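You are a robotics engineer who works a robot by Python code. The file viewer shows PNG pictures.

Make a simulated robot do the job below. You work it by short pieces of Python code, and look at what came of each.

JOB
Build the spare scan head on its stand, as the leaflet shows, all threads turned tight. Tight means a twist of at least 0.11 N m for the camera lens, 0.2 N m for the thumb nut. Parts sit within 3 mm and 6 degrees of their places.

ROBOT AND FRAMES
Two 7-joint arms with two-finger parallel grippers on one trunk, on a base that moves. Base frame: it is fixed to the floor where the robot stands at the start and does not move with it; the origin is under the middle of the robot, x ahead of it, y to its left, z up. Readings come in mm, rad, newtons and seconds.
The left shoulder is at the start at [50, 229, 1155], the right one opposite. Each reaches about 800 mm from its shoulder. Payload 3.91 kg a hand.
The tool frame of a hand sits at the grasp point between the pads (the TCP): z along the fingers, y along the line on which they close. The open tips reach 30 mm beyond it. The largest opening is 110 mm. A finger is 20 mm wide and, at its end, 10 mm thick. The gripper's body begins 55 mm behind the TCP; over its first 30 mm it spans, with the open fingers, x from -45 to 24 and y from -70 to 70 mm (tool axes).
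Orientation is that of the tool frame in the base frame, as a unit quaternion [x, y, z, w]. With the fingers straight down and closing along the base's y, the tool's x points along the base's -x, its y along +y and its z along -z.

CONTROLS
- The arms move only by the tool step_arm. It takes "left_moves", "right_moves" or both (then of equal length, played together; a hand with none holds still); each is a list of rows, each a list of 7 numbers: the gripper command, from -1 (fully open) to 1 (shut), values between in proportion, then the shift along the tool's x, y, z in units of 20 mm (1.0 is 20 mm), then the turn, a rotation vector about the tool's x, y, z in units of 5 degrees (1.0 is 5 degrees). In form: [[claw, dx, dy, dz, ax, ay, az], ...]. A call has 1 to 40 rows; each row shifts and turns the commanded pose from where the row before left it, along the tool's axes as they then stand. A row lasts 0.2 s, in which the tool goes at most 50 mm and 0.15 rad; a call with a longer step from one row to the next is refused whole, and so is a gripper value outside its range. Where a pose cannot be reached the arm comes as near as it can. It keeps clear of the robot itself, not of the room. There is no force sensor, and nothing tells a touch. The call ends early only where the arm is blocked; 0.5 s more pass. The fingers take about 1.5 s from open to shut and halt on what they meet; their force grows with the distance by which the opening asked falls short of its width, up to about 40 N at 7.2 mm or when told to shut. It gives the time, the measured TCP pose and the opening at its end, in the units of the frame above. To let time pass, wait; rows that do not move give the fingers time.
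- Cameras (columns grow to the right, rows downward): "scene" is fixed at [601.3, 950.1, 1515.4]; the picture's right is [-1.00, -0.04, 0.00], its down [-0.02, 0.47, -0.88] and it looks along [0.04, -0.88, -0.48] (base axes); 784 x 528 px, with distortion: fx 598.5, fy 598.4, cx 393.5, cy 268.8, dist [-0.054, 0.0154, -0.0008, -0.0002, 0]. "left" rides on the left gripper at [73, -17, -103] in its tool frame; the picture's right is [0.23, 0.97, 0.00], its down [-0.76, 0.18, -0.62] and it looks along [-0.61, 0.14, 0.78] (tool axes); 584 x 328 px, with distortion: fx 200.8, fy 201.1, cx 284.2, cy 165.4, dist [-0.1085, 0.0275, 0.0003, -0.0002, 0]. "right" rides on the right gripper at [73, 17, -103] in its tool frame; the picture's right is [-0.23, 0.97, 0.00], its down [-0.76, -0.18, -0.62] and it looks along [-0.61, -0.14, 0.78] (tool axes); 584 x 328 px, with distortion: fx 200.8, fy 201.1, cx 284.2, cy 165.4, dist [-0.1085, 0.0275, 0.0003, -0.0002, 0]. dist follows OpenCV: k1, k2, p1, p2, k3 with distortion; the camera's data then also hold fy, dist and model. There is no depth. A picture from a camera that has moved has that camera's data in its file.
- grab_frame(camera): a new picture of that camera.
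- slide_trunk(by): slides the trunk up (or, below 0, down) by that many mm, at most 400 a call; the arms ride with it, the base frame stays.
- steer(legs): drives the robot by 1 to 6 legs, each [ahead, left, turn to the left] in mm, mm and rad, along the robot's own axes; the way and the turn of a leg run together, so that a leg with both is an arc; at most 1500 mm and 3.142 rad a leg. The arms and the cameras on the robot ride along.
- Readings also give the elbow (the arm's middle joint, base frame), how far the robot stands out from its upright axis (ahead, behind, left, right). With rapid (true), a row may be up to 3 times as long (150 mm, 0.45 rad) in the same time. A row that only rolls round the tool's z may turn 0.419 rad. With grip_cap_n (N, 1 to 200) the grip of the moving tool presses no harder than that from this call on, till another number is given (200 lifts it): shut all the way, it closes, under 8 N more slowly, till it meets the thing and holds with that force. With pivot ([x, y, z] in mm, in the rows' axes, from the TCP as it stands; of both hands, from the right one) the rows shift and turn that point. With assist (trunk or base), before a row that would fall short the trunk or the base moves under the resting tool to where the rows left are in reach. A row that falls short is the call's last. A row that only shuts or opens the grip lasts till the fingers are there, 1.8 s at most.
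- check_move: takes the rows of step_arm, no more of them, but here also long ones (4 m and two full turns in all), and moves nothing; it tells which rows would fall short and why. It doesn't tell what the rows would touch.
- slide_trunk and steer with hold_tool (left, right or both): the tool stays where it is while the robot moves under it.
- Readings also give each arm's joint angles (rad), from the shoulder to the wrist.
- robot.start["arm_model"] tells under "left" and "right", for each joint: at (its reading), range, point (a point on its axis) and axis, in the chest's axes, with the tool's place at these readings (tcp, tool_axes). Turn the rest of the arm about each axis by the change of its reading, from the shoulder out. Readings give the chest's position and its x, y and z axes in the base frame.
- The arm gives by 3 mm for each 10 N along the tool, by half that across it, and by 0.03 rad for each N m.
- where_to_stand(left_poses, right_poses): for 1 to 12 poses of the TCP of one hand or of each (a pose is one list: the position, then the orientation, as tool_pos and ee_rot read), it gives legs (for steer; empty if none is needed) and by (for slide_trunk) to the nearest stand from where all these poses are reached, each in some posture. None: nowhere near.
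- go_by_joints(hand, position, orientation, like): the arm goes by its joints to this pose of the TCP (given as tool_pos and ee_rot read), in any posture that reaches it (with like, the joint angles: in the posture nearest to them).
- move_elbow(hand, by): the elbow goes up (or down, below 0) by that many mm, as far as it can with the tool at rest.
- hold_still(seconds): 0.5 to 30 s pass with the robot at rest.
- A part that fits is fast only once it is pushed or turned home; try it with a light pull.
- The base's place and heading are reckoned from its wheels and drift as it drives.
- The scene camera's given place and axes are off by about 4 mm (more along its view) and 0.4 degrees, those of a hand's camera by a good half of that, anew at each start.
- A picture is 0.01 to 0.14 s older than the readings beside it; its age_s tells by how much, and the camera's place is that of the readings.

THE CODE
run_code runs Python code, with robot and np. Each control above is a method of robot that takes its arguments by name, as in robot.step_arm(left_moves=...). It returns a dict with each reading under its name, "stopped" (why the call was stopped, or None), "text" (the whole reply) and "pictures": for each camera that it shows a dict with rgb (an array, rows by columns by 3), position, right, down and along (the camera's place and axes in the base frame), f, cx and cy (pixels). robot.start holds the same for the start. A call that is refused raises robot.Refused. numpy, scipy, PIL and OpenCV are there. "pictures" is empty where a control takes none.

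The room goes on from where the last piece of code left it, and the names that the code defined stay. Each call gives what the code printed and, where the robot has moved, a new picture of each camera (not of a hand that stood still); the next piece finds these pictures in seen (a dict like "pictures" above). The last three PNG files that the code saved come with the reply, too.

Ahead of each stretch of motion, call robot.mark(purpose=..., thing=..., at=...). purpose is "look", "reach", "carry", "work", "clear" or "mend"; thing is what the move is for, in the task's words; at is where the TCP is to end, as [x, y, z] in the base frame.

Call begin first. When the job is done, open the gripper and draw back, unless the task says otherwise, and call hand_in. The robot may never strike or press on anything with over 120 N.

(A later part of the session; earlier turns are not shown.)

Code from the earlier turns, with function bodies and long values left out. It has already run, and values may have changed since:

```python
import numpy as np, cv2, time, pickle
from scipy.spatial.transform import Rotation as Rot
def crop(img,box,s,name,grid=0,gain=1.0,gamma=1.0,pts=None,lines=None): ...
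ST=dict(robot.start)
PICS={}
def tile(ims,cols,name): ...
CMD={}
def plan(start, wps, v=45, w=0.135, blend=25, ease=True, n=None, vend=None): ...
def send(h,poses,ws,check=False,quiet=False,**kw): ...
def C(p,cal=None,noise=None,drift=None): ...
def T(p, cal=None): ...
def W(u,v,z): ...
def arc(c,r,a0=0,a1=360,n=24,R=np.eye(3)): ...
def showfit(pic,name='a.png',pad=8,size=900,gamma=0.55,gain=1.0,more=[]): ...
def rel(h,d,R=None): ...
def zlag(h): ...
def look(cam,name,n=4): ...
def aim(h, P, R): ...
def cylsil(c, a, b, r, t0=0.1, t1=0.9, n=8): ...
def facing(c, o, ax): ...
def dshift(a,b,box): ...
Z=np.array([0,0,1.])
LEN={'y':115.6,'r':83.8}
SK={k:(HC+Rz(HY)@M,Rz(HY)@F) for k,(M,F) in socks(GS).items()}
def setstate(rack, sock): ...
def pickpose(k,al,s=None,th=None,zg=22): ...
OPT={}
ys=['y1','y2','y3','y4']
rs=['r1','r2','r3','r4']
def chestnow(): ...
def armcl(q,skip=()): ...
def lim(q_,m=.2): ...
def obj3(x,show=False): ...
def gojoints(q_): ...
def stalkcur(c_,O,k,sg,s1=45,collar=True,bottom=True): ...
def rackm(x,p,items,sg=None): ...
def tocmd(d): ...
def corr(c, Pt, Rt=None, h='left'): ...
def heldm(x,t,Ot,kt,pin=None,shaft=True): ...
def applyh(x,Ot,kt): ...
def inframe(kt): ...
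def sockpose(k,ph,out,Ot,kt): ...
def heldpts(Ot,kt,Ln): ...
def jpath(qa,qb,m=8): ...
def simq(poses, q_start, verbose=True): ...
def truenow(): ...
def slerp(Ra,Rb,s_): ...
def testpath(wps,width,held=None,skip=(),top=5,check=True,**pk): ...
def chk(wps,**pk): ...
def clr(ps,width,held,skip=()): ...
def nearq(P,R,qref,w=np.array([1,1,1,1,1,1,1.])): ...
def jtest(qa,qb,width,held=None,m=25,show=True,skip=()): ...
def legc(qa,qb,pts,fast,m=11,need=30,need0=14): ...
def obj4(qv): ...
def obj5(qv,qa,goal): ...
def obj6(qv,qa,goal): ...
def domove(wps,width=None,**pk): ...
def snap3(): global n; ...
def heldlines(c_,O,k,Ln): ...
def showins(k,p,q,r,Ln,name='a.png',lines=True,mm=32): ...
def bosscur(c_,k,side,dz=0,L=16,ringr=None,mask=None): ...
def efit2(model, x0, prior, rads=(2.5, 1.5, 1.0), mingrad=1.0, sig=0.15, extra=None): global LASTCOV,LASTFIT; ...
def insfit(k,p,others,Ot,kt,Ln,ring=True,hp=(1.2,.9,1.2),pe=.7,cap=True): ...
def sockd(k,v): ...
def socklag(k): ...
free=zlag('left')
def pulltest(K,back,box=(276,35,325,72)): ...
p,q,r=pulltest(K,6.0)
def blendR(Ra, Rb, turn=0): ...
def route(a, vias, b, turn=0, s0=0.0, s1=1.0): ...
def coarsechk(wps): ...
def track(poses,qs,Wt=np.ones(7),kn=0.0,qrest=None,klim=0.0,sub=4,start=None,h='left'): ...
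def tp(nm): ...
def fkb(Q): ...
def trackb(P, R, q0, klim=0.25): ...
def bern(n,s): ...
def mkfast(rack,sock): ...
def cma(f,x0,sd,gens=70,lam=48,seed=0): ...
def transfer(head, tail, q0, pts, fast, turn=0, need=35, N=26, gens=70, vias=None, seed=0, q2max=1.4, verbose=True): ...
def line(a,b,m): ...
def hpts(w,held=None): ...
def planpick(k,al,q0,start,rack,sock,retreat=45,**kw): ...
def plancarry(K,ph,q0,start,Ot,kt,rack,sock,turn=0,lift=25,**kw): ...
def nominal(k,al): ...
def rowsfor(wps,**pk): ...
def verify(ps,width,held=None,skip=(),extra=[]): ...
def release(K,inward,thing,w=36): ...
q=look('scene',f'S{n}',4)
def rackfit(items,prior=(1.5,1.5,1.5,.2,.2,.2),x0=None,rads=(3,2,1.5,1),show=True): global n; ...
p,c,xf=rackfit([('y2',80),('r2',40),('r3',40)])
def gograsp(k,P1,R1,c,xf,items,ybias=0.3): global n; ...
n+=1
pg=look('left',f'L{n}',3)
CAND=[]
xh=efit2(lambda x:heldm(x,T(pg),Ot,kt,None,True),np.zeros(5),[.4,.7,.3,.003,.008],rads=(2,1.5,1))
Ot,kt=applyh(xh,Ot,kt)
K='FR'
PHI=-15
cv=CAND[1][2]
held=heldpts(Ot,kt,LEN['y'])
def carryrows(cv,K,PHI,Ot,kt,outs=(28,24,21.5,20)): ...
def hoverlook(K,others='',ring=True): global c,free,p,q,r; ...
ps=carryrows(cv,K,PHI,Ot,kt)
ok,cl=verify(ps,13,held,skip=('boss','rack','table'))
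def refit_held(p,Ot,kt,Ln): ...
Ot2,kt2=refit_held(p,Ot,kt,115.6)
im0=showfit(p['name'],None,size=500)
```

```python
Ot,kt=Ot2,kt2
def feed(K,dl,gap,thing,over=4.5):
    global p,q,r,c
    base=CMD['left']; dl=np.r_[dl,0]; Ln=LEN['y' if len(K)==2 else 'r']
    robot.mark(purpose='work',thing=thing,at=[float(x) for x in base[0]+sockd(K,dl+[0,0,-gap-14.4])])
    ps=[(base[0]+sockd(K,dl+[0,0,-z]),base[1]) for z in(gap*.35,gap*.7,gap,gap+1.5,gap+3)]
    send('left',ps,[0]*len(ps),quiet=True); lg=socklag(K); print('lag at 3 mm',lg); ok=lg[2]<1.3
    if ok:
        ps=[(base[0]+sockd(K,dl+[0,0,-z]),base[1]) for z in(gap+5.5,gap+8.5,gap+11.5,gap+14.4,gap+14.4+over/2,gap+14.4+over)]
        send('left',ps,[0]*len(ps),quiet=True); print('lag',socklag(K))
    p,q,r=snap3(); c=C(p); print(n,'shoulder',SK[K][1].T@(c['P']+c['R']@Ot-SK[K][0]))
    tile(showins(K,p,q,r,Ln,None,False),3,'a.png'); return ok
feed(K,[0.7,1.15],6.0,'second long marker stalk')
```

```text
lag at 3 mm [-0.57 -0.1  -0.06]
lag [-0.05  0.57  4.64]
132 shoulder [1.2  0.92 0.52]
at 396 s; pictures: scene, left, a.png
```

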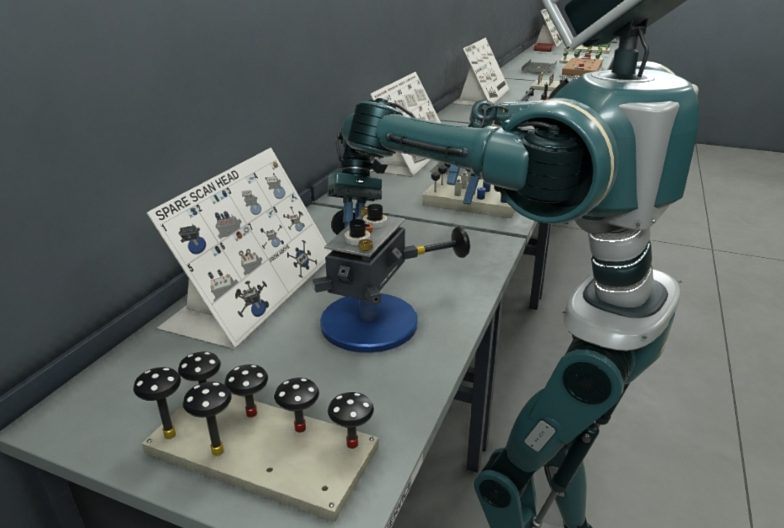

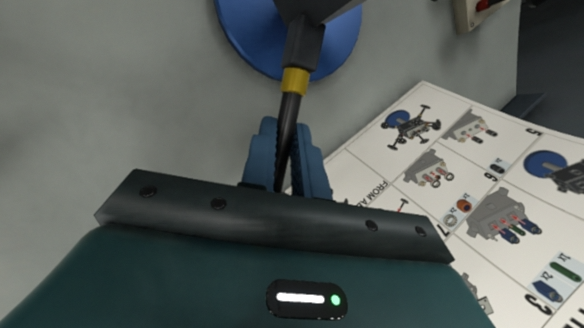

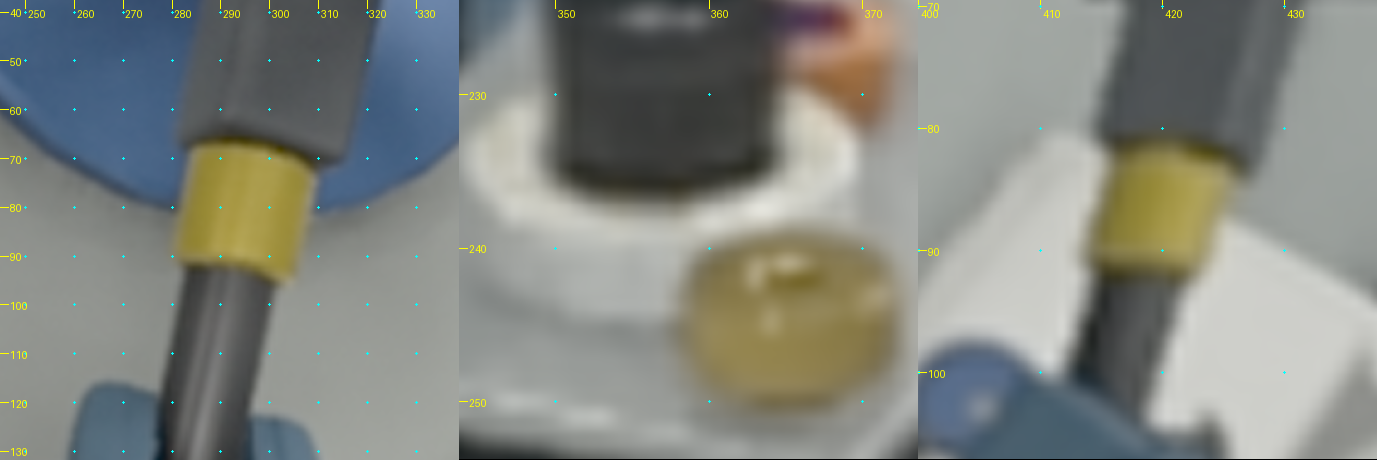

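```python
p,q,r=pulltest(K,6.6)
qn=np.array(ST['left_joint angles']); chF=chestnow(); now=truenow(); t0=time.time(); PL={}
for al in(160,):
    PL[al]=planpick('y3',al,qn,now,ys[2:]+rs,['NR','FR'],gens=90); g,Ot_,kt_=nominal('y3',al)
    for ph in(15,):
        r_=plancarry('FL',ph,PL[al][2][-1],g,Ot_,kt_,ys[3:]+rs,['NR','FR'],gens=70,lift=70); print(round(time.time()-t0))
```

```text
133 lag [ 0.37  0.85 -1.91] shoulder [1.2  0.84 0.53] boss moved px (array([ 0.01, -0.01], dtype=float32), 0.9981)
cost 1998 L 738.0 rot 124.0 twist -37 joint path 4.3 least margins [0.53 0.3  0.08 0.57 0.46 0.18 1.45] q2 max 2.27 arm cl 77.0 {'mg': 269, 'cl': 281, 'q2': 43}
   end q [ 2.44  2.2  -2.49  1.16  2.39 -0.8  -1.55] elbow [ 312.  505. 1102.] path [[786, -5, 1029], [807, 106, 1064], [802, 220, 1082], [782, 339, 1108], [747, 463, 1109], [680, 592, 994]]
cost 946 L 307.0 rot 107.0 twist -81 joint path 3.5 least margins [0.52 0.37 0.08 0.88 0.48 0.59 1.46] q2 max 2.2 arm cl 76.0 {'mg': 113, 'err': 158}
   end q [ 1.67  1.24 -1.99  1.38  2.23 -1.28  0.91] elbow [ 529.  481. 1245.] path [[711, 600, 987], [714, 589, 1013], [725, 561, 1031], [746, 506, 1032], [774, 429, 1016], [800, 351, 993]]
35
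at 397 s; pictures: scene
```

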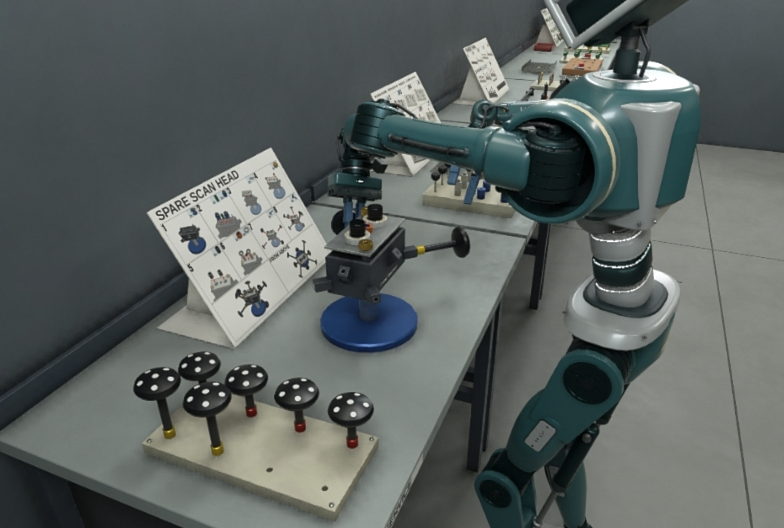

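```python
t0=time.time(); setstate(ys[2:]+rs,['NR','FR'])
for al,sd_,vs in((150,1,[W(780,100,1200),W(700,400,1250),W(560,650,1080)]),(162,2,[W(780,100,1150),W(720,400,1150),W(540,640,1050)]),(155,3,[W(800,0,1250),W(750,400,1300),W(600,660,1100)])):
    PL[(al,sd_)]=planpick('y3',al,qn,now,ys[2:]+rs,['NR','FR'],gens=100,vias=vs,seed=sd_); P1,R1=pickpose('y3',al)
    ps=rowsfor(PL[(al,sd_)][1]+[(P1-R1[:,2]*50,R1)]); print(clr(ps,36,None)[:4],round(time.time()-t0))
```

```text
cost 1670 L 757.0 rot 108.0 twist -25 joint path 4.4 least margins [0.27 0.34 0.11 0.57 0.66 0.18 1.4 ] q2 max 2.22 arm cl 73.0 {'mg': 245, 'cl': 6, 'q2': 19}
   end q [ 2.7   2.21 -2.46  0.95  2.16 -1.14 -1.6 ] elbow [ 348.  493. 1077.] path [[786, -5, 1029], [809, 131, 1065], [780, 292, 1073], [711, 454, 1063], [643, 582, 1030], [648, 633, 963]]
[('s_FR', (11.1, 1, 'tip')), ('y3', (22.3, 20, 'tip')), ('mod1', (36.0, 8, 'tip')), ('head', (41.1, 8, 'tip'))] 29
cost 1716 L 730.0 rot 136.0 twist -40 joint path 4.3 least margins [0.58 0.3  0.07 0.57 0.4  0.18 1.45] q2 max 2.26 arm cl 74.0 {'mg': 284, 'cl': 4, 'q2': 37}
   end q [ 2.39  2.19 -2.5   1.2   2.45 -0.73 -1.55] elbow [ 307.  508. 1109.] path [[786, -5, 1029], [815, 128, 1067], [791, 270, 1068], [719, 417, 1050], [642, 546, 1016], [641, 615, 959]]
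[('s_FR', (11.1, 1, 'tip')), ('y3', (23.5, 22, 'tip')), ('mod1', (36.0, 10, 'tip')), ('r2', (37.6, 20, 'tip'))] 59
cost 1695 L 754.0 rot 110.0 twist -31 joint path 4.3 least margins [0.36 0.29 0.13 0.57 0.65 0.18 1.47] q2 max 2.28 arm cl 71.0 {'mg': 209, 'cl': 8, 'q2': 88}
   end q [ 2.61  2.24 -2.43  1.06  2.18 -1.01 -1.53] elbow [ 329.  493. 1077.] path [[786, -5, 1029], [807, 130, 1065], [780, 293, 1074], [716, 457, 1067], [653, 585, 1037], [650, 630, 966]]
[('s_FR', (11.1, 1, 'tip')), ('y3', (21.8, 20, 'tip')), ('mod1', (35.6, 9, 'tip')), ('head', (41.3, 9, 'tip'))] 89
at 397 s; pictures: none, as the robot has not moved
```

```python
AL=155; P1,R1=pickpose('y3',AL); ps=rowsfor(PL[(155,3)][1]+[(P1-R1[:,2]*50,R1)]); ok,cl=verify(ps,36,extra=[(P1,R1),(P1+Z*40,R1),(P1+Z*70,R1)],skip=('y3',))
if ok and cl>9:
    release('FR',1.9,'second long marker stalk')
    robot.mark(purpose='reach',thing='third long marker stalk',at=[float(x) for x in aim('left',P1,R1)[0]])
    send('left',ps,[36]*len(ps))
    items=[('y3',80),('r3',40),('r4',40)]; p,c,xf=rackfit(items,x0=np.array([.7,1.4,-.2,0,.1,-.35])); print('off the line (tool)',c['R'].T@(c['P']-(P1-R1[:,2]*50)),np.degrees(Rot.from_matrix(R1.T@c['R']).as_rotvec()),armcl(np.array(ST['left_joint angles'])))
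```

```text
clear [('s_FR', (11.1, 1, 'tip')), ('rack', (23.5, 22, 'camera')), ('r3', (26.7, 23, 'tip')), ('r2', (32.4, 22, 'body'))]
arm (76, 'r1', 21) largest joint step 0.19 q at end [ 2.43  2.26 -2.28  1.12  2.24 -1.06 -1.54]
21 rows: every row is in reach
left t=402.5 P=[851.3 347.  938.4] err=[ 0.2   0.77 -0.89] rot_err(deg,tool)=[0.22 0.1  0.24] fk-cmd=[-0.14 -0.75  0.77] w=35.5 q=[ 2.44  2.27 -2.27  1.12  2.23 -1.07 -1.54] elbow=[459.8, 363.8, 1091.4] chest=[235.2, -61.0, 1242.4] stopped=None
134 pose fix [ 0.68  1.02  0.94 -0.    0.11 -0.29]
off the line (tool) [0.6  0.58 0.52] [0.45 0.16 0.19] (112, 'r1')
at 402 s; pictures: scene, left, a.png
```

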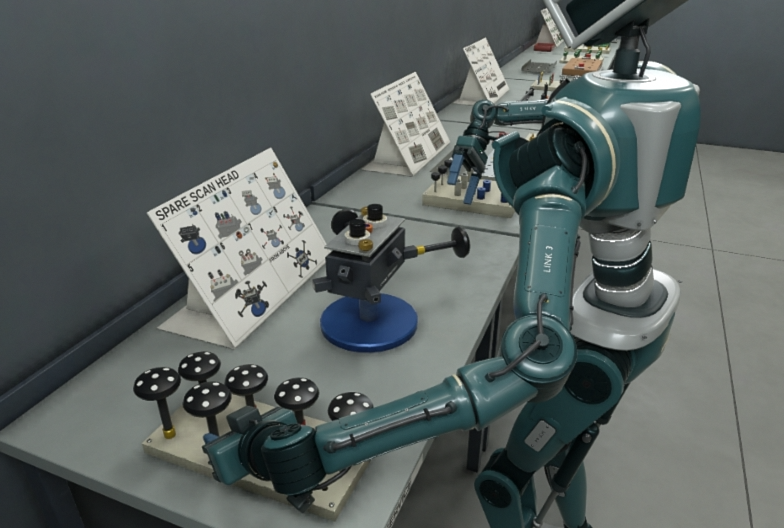

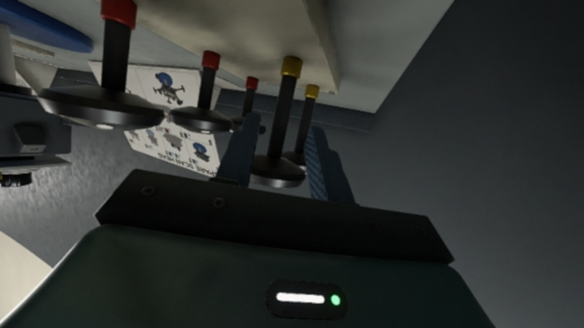

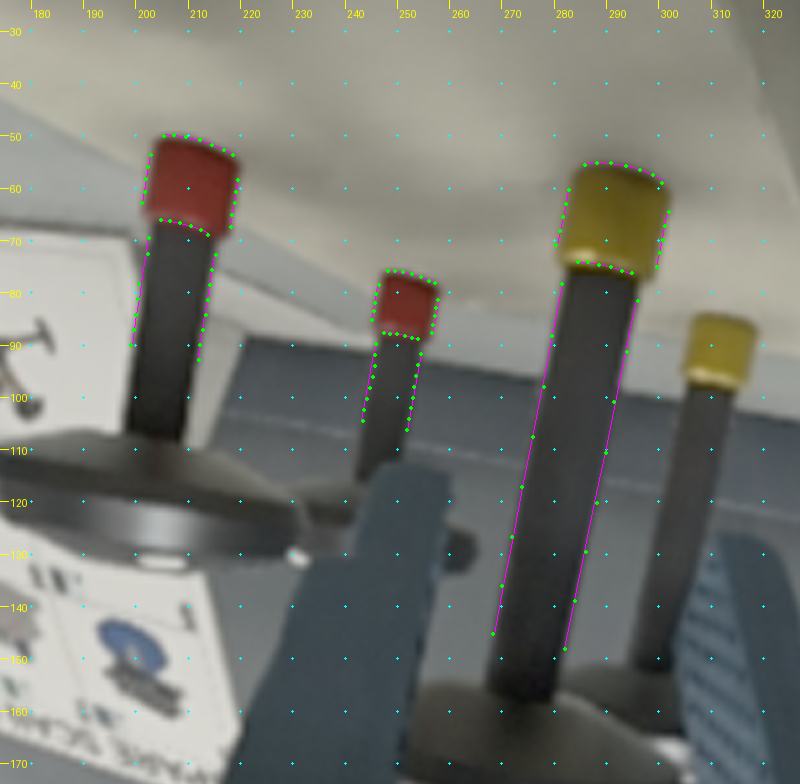

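```python
def afterclose(Ot,kt):
    global n,pg,qn,chF,now
    n+=1; pg=look('left',f'L{n}',3); xh=efit2(lambda x:heldm(x,T(pg),Ot,kt,None,True),np.zeros(5),[.4,.7,.3,.003,.008],rads=(2,1.5,1)); O,k=applyh(xh,Ot,kt); print('in hand',xh,O,k)
    qn=np.array(ST['left_joint angles']); chF=chestnow(); now=truenow(); return O,k
Ot,kt=gograsp('y3',P1,R1,c,xf,items); Ot,kt=afterclose(Ot,kt)
CAND=[]; K='FL'
for ph in(15,0):
    r_=plancarry(K,ph,qn,now,Ot,kt,ys[3:]+rs,['NR','FR'],gens=80,lift=70); CAND.append((r_[0],ph,r_[1]))
```

```text
135 pose fix [ 0.19  1.36 -0.75  0.02  0.1  -0.18]
grip point in tool [ 0.09  0.11 21.57]
left t=404.4 P=[882.3 313.1 917.8] err=[ 0.95 -0.69  0.44] rot_err(deg,tool)=[0.26 0.19 0.22] fk-cmd=[ 0.47 -0.87  1.02] w=12.4 q=[ 2.6   2.24 -2.43  1.06  2.2  -1.01 -1.54] elbow=[487.9, 346.9, 1076.5] chest=[235.1, -61.0, 1242.4] stopped=None
in hand [ 0.23 -0.09 -0.32 -0.    0.  ] [41.22  0.44 42.3 ] [-0.89  0.   -0.46]
cost 859 L 306.0 rot 109.0 twist -85 joint path 3.3 least margins [0.36 0.32 0.14 0.81 0.47 0.54 1.47] q2 max 2.24 arm cl 71.0 {'mg': 80, 'err': 119}
   end q [ 1.79  1.22 -2.18  1.37  2.31 -1.24  0.87] elbow [ 534.  476. 1258.] path [[711, 601, 987], [717, 586, 1017], [728, 555, 1032], [748, 503, 1030], [776, 432, 1014], [801, 353, 993]]
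cost 886 L 308.0 rot 118.0 twist -87 joint path 3.5 least margins [0.36 0.32 0.14 0.75 0.57 0.5  1.47] q2 max 2.24 arm cl 71.0 {'mg': 80, 'err': 119}
   end q [ 1.76  1.07 -2.16  1.25  2.24 -1.42  1.03] elbow [ 568.  446. 1263.] path [[711, 601, 987], [718, 584, 1014], [732, 551, 1030], [753, 496, 1031], [780, 425, 1017], [805, 349, 994]]
at 404 s; pictures: scene, left, a.png
```

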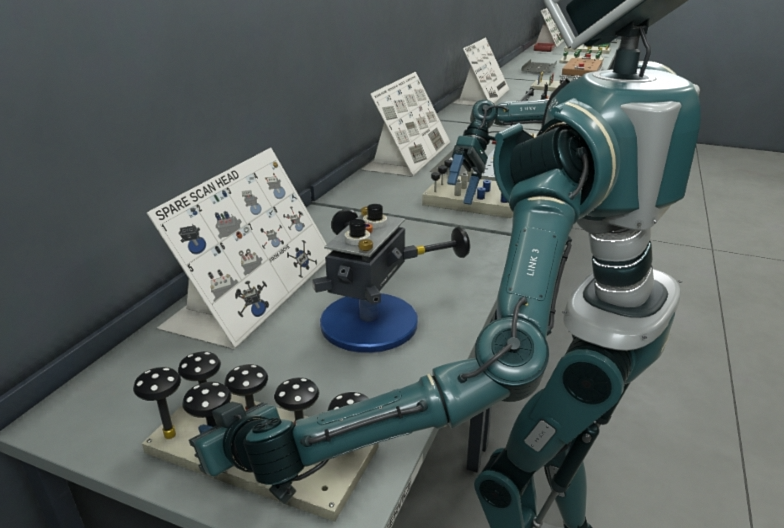

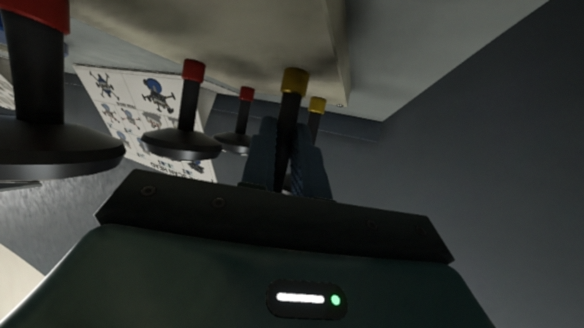

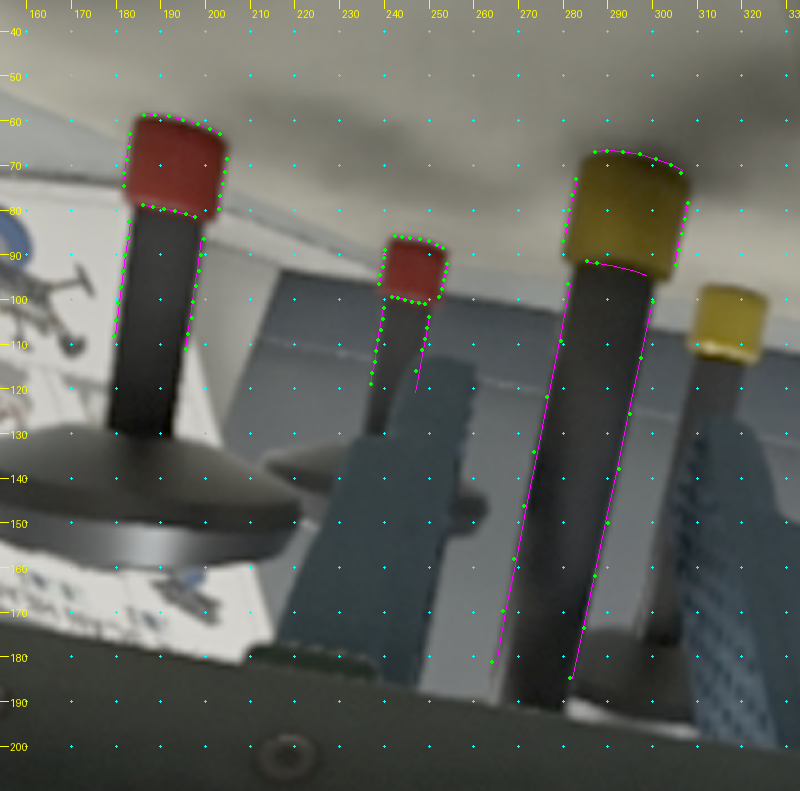

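```python
PHI=15; cv=CAND[0][2]; setstate(ys[3:]+rs,['NR','FR']); held=heldpts(Ot,kt,LEN['y']); ps=carryrows(cv,K,PHI,Ot,kt); ok,cl=verify(ps,13,held,skip=('boss','rack','table'))
print(ok,cl,len(ps))
import inspect
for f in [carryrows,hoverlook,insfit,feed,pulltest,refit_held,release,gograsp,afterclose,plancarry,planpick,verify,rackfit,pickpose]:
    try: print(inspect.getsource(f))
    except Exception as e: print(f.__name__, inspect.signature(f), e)
```

```text
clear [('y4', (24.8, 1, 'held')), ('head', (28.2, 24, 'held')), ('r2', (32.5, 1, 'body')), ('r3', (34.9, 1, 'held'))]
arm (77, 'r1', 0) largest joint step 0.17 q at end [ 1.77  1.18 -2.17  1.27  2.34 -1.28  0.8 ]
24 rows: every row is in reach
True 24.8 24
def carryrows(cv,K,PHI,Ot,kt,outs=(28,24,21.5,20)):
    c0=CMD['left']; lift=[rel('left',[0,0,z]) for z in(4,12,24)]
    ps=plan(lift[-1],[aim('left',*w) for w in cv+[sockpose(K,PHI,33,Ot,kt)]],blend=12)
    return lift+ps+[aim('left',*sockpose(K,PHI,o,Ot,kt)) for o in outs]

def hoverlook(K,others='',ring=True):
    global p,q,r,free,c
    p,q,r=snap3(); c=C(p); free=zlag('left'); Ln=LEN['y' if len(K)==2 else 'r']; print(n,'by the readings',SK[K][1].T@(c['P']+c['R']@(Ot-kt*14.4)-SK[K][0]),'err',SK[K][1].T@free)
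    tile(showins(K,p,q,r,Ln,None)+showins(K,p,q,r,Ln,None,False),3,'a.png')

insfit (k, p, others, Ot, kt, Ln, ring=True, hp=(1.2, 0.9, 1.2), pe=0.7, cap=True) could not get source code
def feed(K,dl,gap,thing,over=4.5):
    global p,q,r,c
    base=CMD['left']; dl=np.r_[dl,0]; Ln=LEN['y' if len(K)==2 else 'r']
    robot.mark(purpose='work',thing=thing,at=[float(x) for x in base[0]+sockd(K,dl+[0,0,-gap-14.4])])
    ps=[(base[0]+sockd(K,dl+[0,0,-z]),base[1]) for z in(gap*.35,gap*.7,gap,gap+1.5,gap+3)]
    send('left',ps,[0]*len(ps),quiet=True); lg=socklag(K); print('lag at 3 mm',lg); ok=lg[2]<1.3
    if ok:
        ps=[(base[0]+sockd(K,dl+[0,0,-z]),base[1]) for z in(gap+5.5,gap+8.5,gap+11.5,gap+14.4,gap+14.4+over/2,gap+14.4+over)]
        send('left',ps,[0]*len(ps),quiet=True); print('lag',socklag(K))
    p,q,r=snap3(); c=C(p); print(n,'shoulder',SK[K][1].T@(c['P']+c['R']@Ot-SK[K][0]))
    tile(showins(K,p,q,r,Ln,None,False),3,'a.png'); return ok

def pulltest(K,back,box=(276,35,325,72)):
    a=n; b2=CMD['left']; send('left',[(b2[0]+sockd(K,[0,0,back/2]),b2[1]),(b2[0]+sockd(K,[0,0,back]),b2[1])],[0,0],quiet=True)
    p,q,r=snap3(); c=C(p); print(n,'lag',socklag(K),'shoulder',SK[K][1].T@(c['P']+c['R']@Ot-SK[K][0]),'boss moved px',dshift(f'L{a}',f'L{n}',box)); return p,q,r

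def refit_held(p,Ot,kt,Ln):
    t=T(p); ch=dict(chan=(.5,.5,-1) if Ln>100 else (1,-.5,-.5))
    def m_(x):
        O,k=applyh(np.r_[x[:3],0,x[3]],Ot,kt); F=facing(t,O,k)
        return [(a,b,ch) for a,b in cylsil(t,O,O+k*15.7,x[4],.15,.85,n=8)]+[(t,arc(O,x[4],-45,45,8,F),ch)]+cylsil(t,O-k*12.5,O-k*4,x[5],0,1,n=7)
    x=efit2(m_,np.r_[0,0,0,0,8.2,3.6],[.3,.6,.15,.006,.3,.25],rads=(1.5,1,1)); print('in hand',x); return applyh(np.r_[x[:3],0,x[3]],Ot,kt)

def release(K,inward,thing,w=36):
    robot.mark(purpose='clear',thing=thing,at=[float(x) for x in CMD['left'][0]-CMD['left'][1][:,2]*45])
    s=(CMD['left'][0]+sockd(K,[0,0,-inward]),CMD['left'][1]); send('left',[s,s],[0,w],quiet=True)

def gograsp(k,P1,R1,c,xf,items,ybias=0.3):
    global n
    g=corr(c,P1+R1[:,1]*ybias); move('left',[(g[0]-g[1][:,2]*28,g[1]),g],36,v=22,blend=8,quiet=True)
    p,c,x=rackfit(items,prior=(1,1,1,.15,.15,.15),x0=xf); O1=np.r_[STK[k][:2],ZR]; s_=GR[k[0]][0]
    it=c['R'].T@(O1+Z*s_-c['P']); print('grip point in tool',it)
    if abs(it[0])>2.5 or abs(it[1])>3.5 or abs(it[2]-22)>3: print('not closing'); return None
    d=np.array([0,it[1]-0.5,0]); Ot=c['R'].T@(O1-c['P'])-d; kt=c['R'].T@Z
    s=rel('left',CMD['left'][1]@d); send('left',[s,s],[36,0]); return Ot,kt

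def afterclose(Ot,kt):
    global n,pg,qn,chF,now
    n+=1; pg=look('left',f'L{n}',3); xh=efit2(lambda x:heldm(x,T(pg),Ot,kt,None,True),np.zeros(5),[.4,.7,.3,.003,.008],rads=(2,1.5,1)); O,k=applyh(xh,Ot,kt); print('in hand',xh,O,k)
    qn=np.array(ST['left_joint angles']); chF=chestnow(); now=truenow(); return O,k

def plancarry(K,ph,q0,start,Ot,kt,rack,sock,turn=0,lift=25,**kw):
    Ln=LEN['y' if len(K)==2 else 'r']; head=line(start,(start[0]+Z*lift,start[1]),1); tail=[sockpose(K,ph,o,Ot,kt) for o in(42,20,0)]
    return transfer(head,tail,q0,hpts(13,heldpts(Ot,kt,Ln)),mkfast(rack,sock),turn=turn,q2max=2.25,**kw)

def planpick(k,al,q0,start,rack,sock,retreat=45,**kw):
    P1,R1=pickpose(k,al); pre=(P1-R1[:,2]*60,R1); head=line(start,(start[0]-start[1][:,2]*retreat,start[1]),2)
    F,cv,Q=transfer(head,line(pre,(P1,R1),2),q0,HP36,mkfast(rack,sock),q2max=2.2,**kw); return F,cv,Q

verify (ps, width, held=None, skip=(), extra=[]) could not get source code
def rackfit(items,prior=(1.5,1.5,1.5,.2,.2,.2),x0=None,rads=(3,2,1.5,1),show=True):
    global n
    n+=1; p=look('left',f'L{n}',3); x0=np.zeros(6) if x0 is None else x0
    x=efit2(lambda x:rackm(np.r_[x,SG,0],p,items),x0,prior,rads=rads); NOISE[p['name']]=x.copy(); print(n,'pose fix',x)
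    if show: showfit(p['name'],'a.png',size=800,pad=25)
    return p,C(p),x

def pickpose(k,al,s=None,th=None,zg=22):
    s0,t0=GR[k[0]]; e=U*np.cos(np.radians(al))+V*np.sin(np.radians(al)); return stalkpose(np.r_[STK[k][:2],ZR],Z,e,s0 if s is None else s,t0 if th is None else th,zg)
at 404 s; pictures: scene
```

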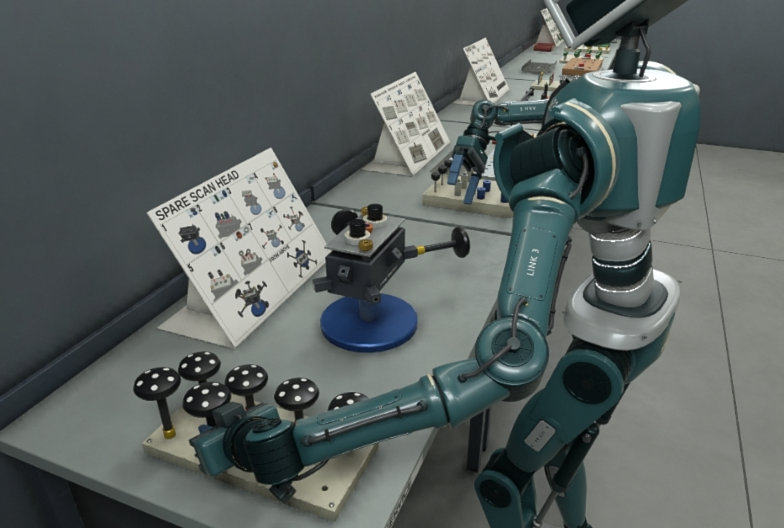

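```python
robot.mark(purpose='carry',thing='long stalk to far left corner socket',at=[float(x) for x in ps[-1][0]])
send('left',ps,[0]*len(ps)); hoverlook(K)
```

```text
left t=409.6 P=[853.2  25.8 988.6] err=[-0.51  0.36 -0.09] rot_err(deg,tool)=[ 0.07 -0.05 -0.01] fk-cmd=[ 0.86  1.13 -0.66] w=12.4 q=[ 1.77  1.19 -2.15  1.27  2.33 -1.29  0.81] elbow=[676.5, 254.9, 1251.3] chest=[236.2, -60.9, 1235.8] stopped=None
137 by the readings [ 0.43 -0.18  5.12] err [ 0.6  -0.38  0.48]
at 410 s; pictures: scene, left, a.png
```

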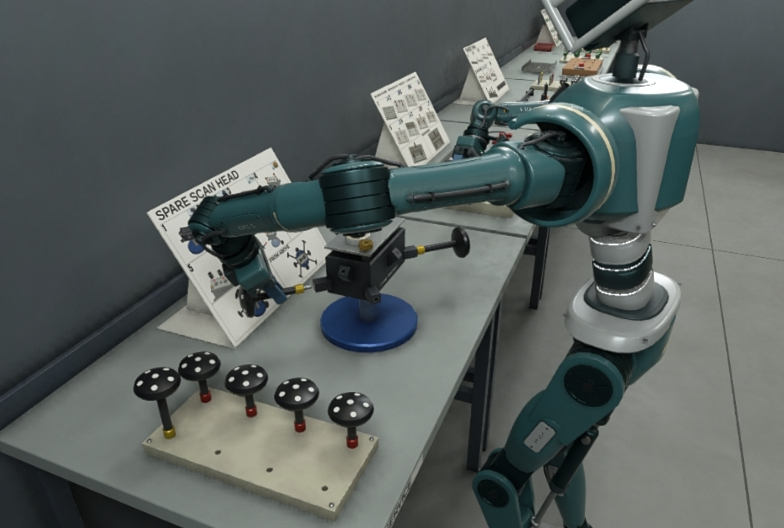

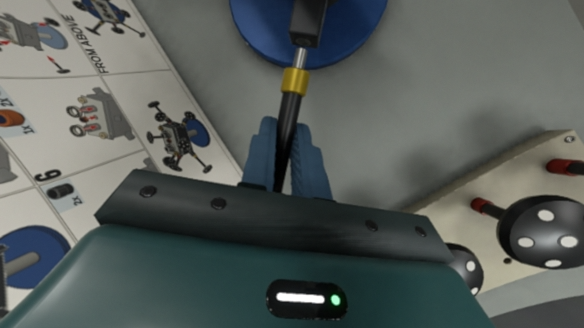

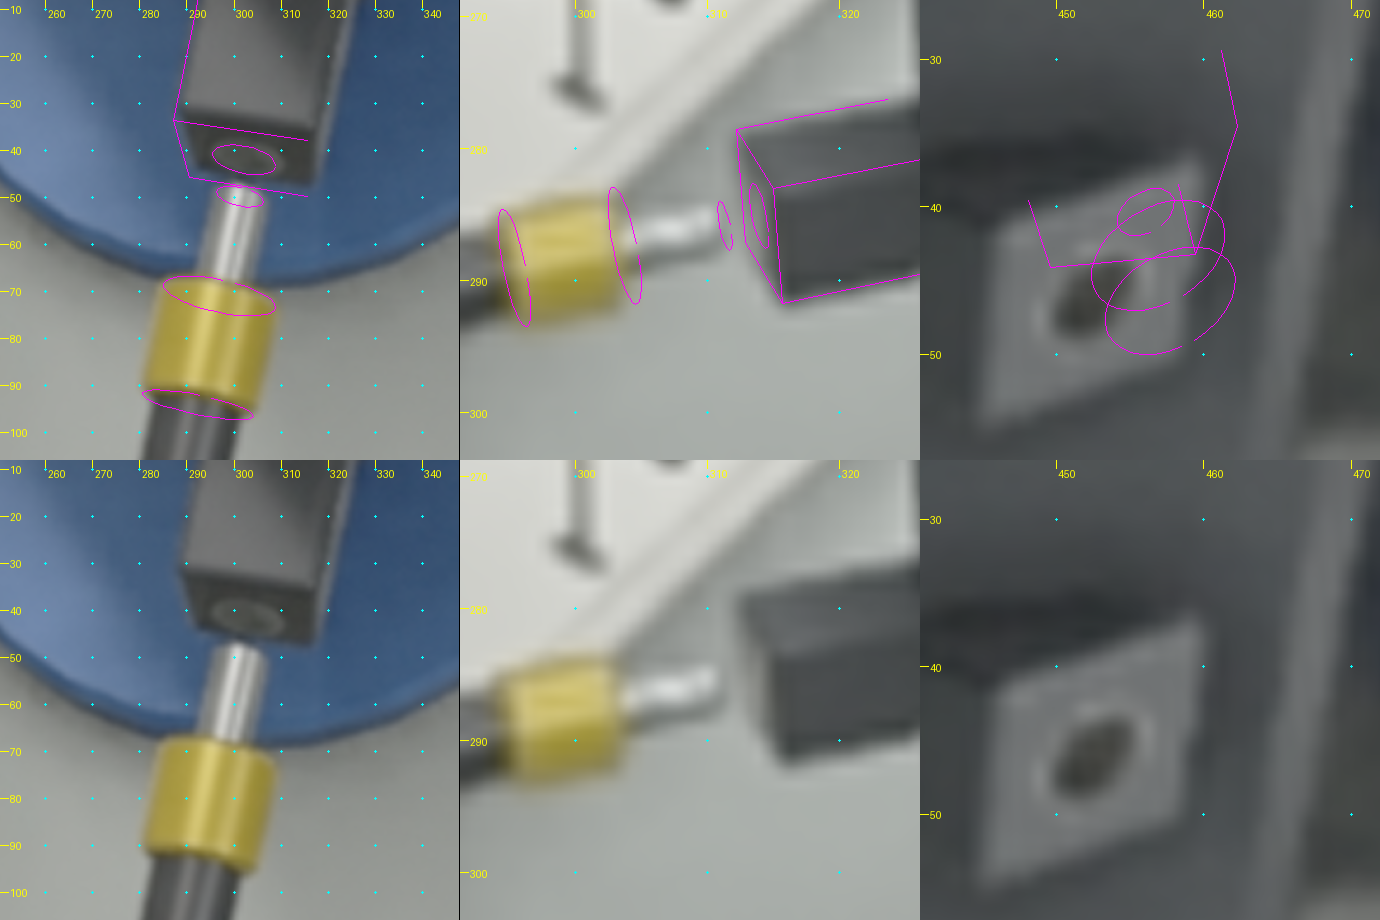

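```python
Ln=LEN['y']
Ot,kt=refit_held(p,Ot,kt,Ln)
tip,ax,cI,O2,k2=insfit(K,p,[q],Ot,kt,Ln,ring=True); print(tip,ax)
tipb,axb,_,_,_=insfit(K,p,[q],Ot,kt,Ln,ring=False); print(tipb,axb)
```

```text
in hand [-0.13  0.03 -0.02 -0.    8.58  4.08]
FL pin tip (side, up, out) [0.13 0.01 5.82] +- [0.1  0.3  0.14] axis deg [-0.07 -0.07] hand shift [-0.36  0.11  0.6 ] depth -0.02 sizes [17.41  5.32 -0.06 -0.55 18.56  7.78]
[0.13 0.01 5.82] [-0. -0.  1.]
FL pin tip (side, up, out) [-0.56 -0.42  5.9 ] +- [0.34 0.36 0.27] axis deg [-0.04  0.04] hand shift [-0.99 -0.12  0.66] depth 0.05 sizes [18.36  4.9  -0.06 -0.55 18.54  7.79]
[-0.56 -0.42  5.9 ] [-0.  0.  1.]
at 410 s; pictures: none, as the robot has not moved
```

```python
import inspect
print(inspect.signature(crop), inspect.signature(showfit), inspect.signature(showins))
tip,ax,cI,O2,k2=insfit(K,p,[q],Ot,kt,Ln,ring=True)
from PIL import Image
import cv2
im=p['rgb'] if 'rgb' in p else None
print(p.keys(), im.shape, im.dtype)
g=im[20:75,275:330].astype(float); g=np.clip((g-35)*3.0,0,255).astype(np.uint8)
Image.fromarray(cv2.resize(g,None,fx=16,fy=16,interpolation=cv2.INTER_CUBIC)).save('b.png')
try: showfit(p['name'],'a.png',size=900,pad=8)
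except Exception as e: print(e)
```

```text
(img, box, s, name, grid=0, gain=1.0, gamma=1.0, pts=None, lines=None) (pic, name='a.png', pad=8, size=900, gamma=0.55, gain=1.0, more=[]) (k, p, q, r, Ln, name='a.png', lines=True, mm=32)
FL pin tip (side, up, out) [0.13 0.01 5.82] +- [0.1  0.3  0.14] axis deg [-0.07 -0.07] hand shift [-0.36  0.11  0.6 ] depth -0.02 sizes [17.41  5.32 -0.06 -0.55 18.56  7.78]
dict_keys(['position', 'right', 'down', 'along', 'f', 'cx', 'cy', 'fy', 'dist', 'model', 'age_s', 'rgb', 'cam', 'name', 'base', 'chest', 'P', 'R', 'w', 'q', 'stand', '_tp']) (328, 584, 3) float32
at 410 s; pictures: b.png, a.png
```

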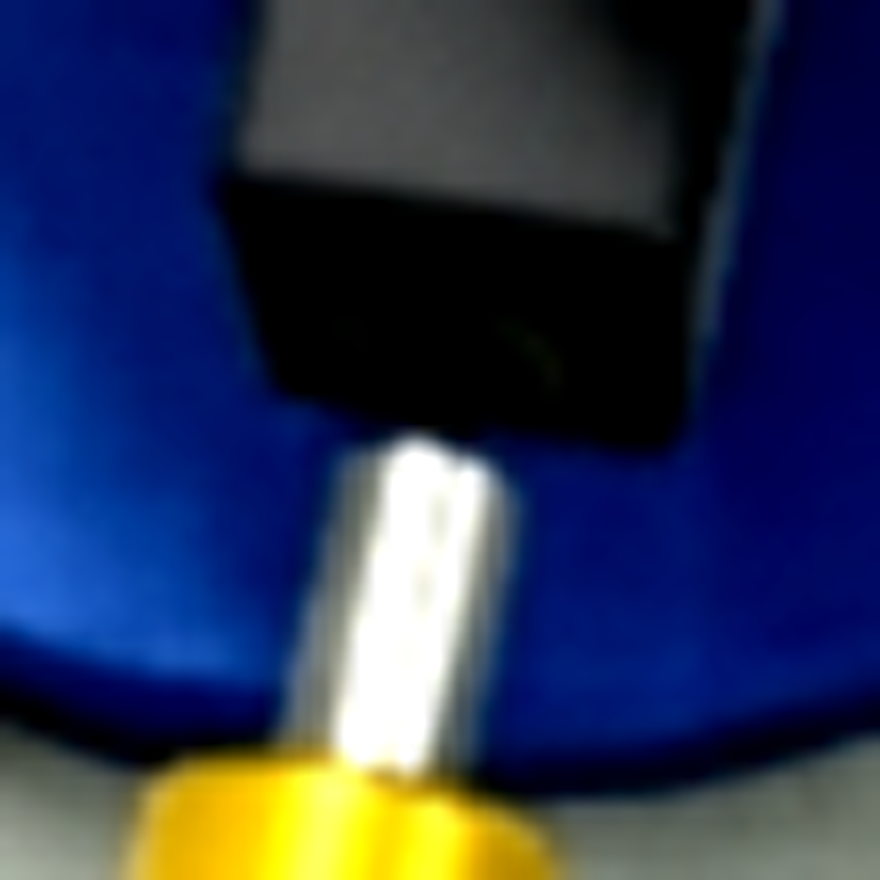

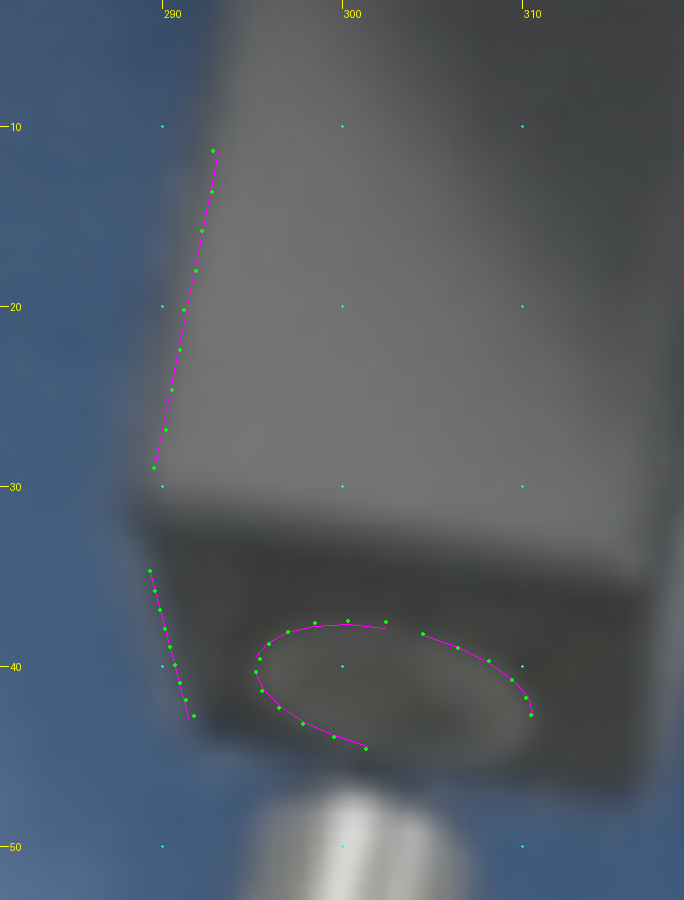

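```python
ok=feed(K,[0.0,0.2],5.8,'long stalk into far left corner socket'); print(ok)
```

```text
lag at 3 mm [-0.96 -0.07  0.98]
lag [-0.09  0.78  5.38]
138 shoulder [ 0.3  -0.08  0.19]
True
at 412 s; pictures: scene, left, a.png
```

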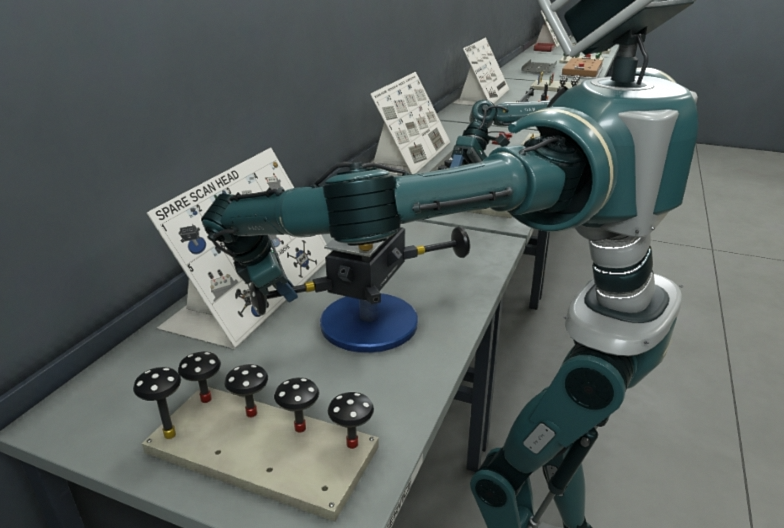

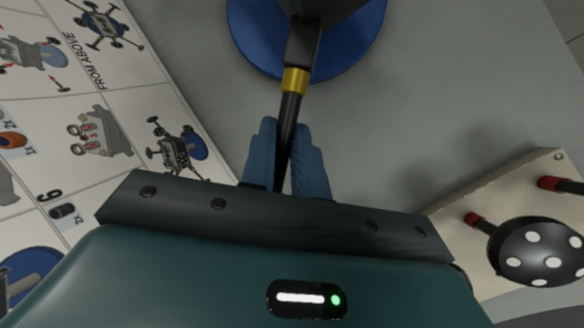

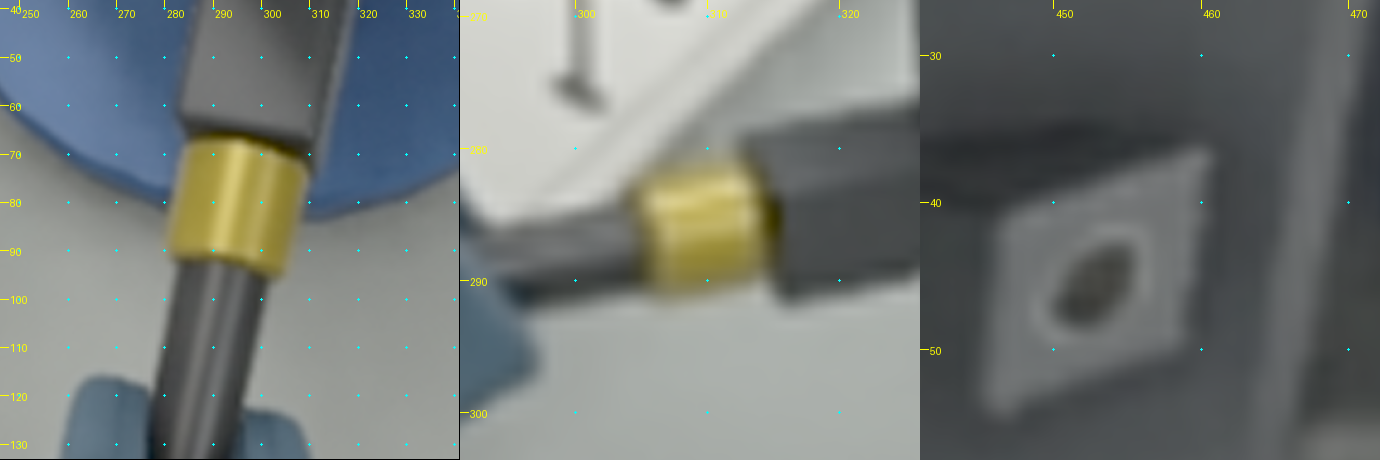

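```python
p,q,r=pulltest(K,7.2)
print(OPT.keys() if hasattr(OPT,'keys') else type(OPT))
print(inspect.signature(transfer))
for kk in OPT: print(kk, OPT[kk] if len(str(OPT[kk]))<400 else str(OPT[kk])[:400])
```

```text
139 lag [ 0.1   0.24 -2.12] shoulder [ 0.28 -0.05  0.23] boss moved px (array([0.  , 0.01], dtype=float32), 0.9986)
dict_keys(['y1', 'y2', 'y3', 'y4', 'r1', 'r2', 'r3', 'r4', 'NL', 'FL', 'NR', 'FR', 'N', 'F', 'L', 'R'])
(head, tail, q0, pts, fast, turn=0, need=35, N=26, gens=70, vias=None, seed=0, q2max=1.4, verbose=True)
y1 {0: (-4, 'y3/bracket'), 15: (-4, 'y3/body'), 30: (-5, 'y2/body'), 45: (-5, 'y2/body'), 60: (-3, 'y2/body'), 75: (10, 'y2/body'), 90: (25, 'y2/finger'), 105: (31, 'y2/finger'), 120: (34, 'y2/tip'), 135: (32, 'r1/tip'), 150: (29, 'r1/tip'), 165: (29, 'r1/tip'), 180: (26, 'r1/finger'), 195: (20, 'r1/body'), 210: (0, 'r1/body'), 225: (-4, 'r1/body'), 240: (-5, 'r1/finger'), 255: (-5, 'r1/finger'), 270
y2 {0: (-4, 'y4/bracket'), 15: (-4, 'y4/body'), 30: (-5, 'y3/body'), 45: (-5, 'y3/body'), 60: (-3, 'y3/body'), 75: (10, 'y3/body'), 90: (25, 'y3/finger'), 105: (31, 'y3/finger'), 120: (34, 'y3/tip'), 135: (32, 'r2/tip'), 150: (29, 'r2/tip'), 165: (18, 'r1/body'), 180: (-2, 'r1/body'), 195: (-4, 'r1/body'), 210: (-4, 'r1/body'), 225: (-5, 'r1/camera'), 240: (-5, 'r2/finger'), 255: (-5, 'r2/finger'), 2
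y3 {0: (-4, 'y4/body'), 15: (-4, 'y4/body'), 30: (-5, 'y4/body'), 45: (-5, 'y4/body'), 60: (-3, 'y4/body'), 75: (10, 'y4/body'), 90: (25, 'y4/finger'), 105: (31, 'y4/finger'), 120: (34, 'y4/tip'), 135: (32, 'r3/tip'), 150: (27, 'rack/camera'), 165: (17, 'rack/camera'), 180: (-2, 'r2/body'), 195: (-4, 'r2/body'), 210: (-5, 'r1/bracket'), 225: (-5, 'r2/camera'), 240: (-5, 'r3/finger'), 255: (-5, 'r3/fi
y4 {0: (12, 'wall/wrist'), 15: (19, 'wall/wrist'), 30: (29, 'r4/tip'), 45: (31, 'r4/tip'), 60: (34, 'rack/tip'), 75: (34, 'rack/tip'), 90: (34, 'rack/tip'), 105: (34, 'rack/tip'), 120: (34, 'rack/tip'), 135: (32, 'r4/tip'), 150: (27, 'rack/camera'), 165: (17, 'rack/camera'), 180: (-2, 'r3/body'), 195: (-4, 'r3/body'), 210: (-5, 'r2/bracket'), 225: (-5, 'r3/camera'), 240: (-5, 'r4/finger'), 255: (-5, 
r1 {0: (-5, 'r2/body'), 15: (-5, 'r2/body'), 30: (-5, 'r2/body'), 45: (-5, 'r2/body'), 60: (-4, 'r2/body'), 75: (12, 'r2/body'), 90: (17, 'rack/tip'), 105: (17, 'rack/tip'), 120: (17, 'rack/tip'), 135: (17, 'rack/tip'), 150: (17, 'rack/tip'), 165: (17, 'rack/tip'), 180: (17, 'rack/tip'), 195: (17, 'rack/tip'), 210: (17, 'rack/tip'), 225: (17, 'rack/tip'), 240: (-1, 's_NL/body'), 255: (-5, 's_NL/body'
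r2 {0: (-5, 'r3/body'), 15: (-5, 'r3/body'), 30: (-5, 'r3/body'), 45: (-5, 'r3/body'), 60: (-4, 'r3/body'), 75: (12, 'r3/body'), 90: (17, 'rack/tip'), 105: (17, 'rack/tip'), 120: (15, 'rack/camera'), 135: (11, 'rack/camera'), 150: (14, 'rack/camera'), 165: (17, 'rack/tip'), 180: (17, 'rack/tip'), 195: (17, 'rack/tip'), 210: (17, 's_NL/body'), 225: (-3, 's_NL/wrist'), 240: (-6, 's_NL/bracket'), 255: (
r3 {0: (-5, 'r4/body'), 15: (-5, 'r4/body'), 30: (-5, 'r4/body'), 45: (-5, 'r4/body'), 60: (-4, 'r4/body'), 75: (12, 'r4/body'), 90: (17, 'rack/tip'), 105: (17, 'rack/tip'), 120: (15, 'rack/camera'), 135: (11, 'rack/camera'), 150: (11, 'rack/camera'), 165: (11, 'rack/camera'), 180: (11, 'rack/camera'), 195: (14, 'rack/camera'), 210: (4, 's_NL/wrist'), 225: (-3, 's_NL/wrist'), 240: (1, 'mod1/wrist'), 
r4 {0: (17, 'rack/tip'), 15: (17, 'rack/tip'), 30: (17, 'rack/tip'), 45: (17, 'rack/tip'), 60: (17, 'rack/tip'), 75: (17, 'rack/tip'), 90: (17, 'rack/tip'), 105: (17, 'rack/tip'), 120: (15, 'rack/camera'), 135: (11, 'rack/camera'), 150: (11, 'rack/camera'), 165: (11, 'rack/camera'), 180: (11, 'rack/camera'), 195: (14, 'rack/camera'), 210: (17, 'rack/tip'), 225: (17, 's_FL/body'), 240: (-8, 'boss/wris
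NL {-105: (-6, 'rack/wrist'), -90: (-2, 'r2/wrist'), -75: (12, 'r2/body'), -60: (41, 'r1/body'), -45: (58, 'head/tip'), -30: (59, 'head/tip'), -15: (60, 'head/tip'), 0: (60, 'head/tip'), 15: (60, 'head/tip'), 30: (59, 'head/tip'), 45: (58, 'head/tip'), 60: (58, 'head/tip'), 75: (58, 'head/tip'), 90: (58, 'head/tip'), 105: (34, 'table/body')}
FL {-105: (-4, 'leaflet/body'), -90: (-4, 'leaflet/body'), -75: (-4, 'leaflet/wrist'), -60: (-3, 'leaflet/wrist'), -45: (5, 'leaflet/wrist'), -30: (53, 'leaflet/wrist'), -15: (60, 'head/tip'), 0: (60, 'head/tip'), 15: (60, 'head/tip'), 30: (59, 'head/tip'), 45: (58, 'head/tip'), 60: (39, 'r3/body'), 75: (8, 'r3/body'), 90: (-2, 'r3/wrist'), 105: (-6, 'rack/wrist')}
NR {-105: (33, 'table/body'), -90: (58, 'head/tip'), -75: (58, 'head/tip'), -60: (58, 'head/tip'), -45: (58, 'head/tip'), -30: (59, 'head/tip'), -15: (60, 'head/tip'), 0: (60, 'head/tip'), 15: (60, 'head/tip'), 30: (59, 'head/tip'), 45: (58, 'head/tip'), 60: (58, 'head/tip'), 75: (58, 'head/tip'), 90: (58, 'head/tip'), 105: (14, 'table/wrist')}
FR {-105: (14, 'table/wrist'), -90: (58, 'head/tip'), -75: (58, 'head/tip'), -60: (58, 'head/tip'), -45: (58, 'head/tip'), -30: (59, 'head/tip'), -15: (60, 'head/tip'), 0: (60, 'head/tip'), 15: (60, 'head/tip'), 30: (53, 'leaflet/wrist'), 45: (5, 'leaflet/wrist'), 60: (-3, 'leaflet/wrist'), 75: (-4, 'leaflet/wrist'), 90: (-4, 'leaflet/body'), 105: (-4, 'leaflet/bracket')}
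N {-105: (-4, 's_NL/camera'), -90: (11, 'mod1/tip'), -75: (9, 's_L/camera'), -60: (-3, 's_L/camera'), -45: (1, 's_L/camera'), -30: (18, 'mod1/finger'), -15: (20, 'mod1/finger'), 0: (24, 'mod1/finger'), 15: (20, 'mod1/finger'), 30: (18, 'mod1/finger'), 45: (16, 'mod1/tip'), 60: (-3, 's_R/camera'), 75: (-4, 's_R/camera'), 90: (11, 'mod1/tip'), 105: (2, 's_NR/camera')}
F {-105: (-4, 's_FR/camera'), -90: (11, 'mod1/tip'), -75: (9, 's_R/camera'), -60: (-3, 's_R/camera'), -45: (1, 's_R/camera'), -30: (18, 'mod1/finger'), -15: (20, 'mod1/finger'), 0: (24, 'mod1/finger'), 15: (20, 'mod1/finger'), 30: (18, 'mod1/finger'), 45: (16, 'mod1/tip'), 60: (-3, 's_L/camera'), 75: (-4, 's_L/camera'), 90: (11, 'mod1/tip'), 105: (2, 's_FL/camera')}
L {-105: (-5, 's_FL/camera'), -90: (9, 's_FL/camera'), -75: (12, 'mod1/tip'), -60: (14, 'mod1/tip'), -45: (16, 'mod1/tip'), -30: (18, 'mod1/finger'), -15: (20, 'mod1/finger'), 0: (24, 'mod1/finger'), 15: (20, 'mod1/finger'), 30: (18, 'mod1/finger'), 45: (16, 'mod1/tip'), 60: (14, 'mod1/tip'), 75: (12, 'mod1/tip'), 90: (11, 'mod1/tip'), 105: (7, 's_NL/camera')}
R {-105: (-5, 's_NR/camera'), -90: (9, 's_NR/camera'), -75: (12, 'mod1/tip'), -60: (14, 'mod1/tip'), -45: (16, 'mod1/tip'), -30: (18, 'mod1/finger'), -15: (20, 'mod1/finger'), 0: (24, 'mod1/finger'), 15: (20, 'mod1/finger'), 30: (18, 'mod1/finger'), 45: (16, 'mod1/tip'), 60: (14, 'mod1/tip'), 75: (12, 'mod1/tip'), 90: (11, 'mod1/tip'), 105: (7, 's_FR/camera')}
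at 413 s; pictures: scene
```

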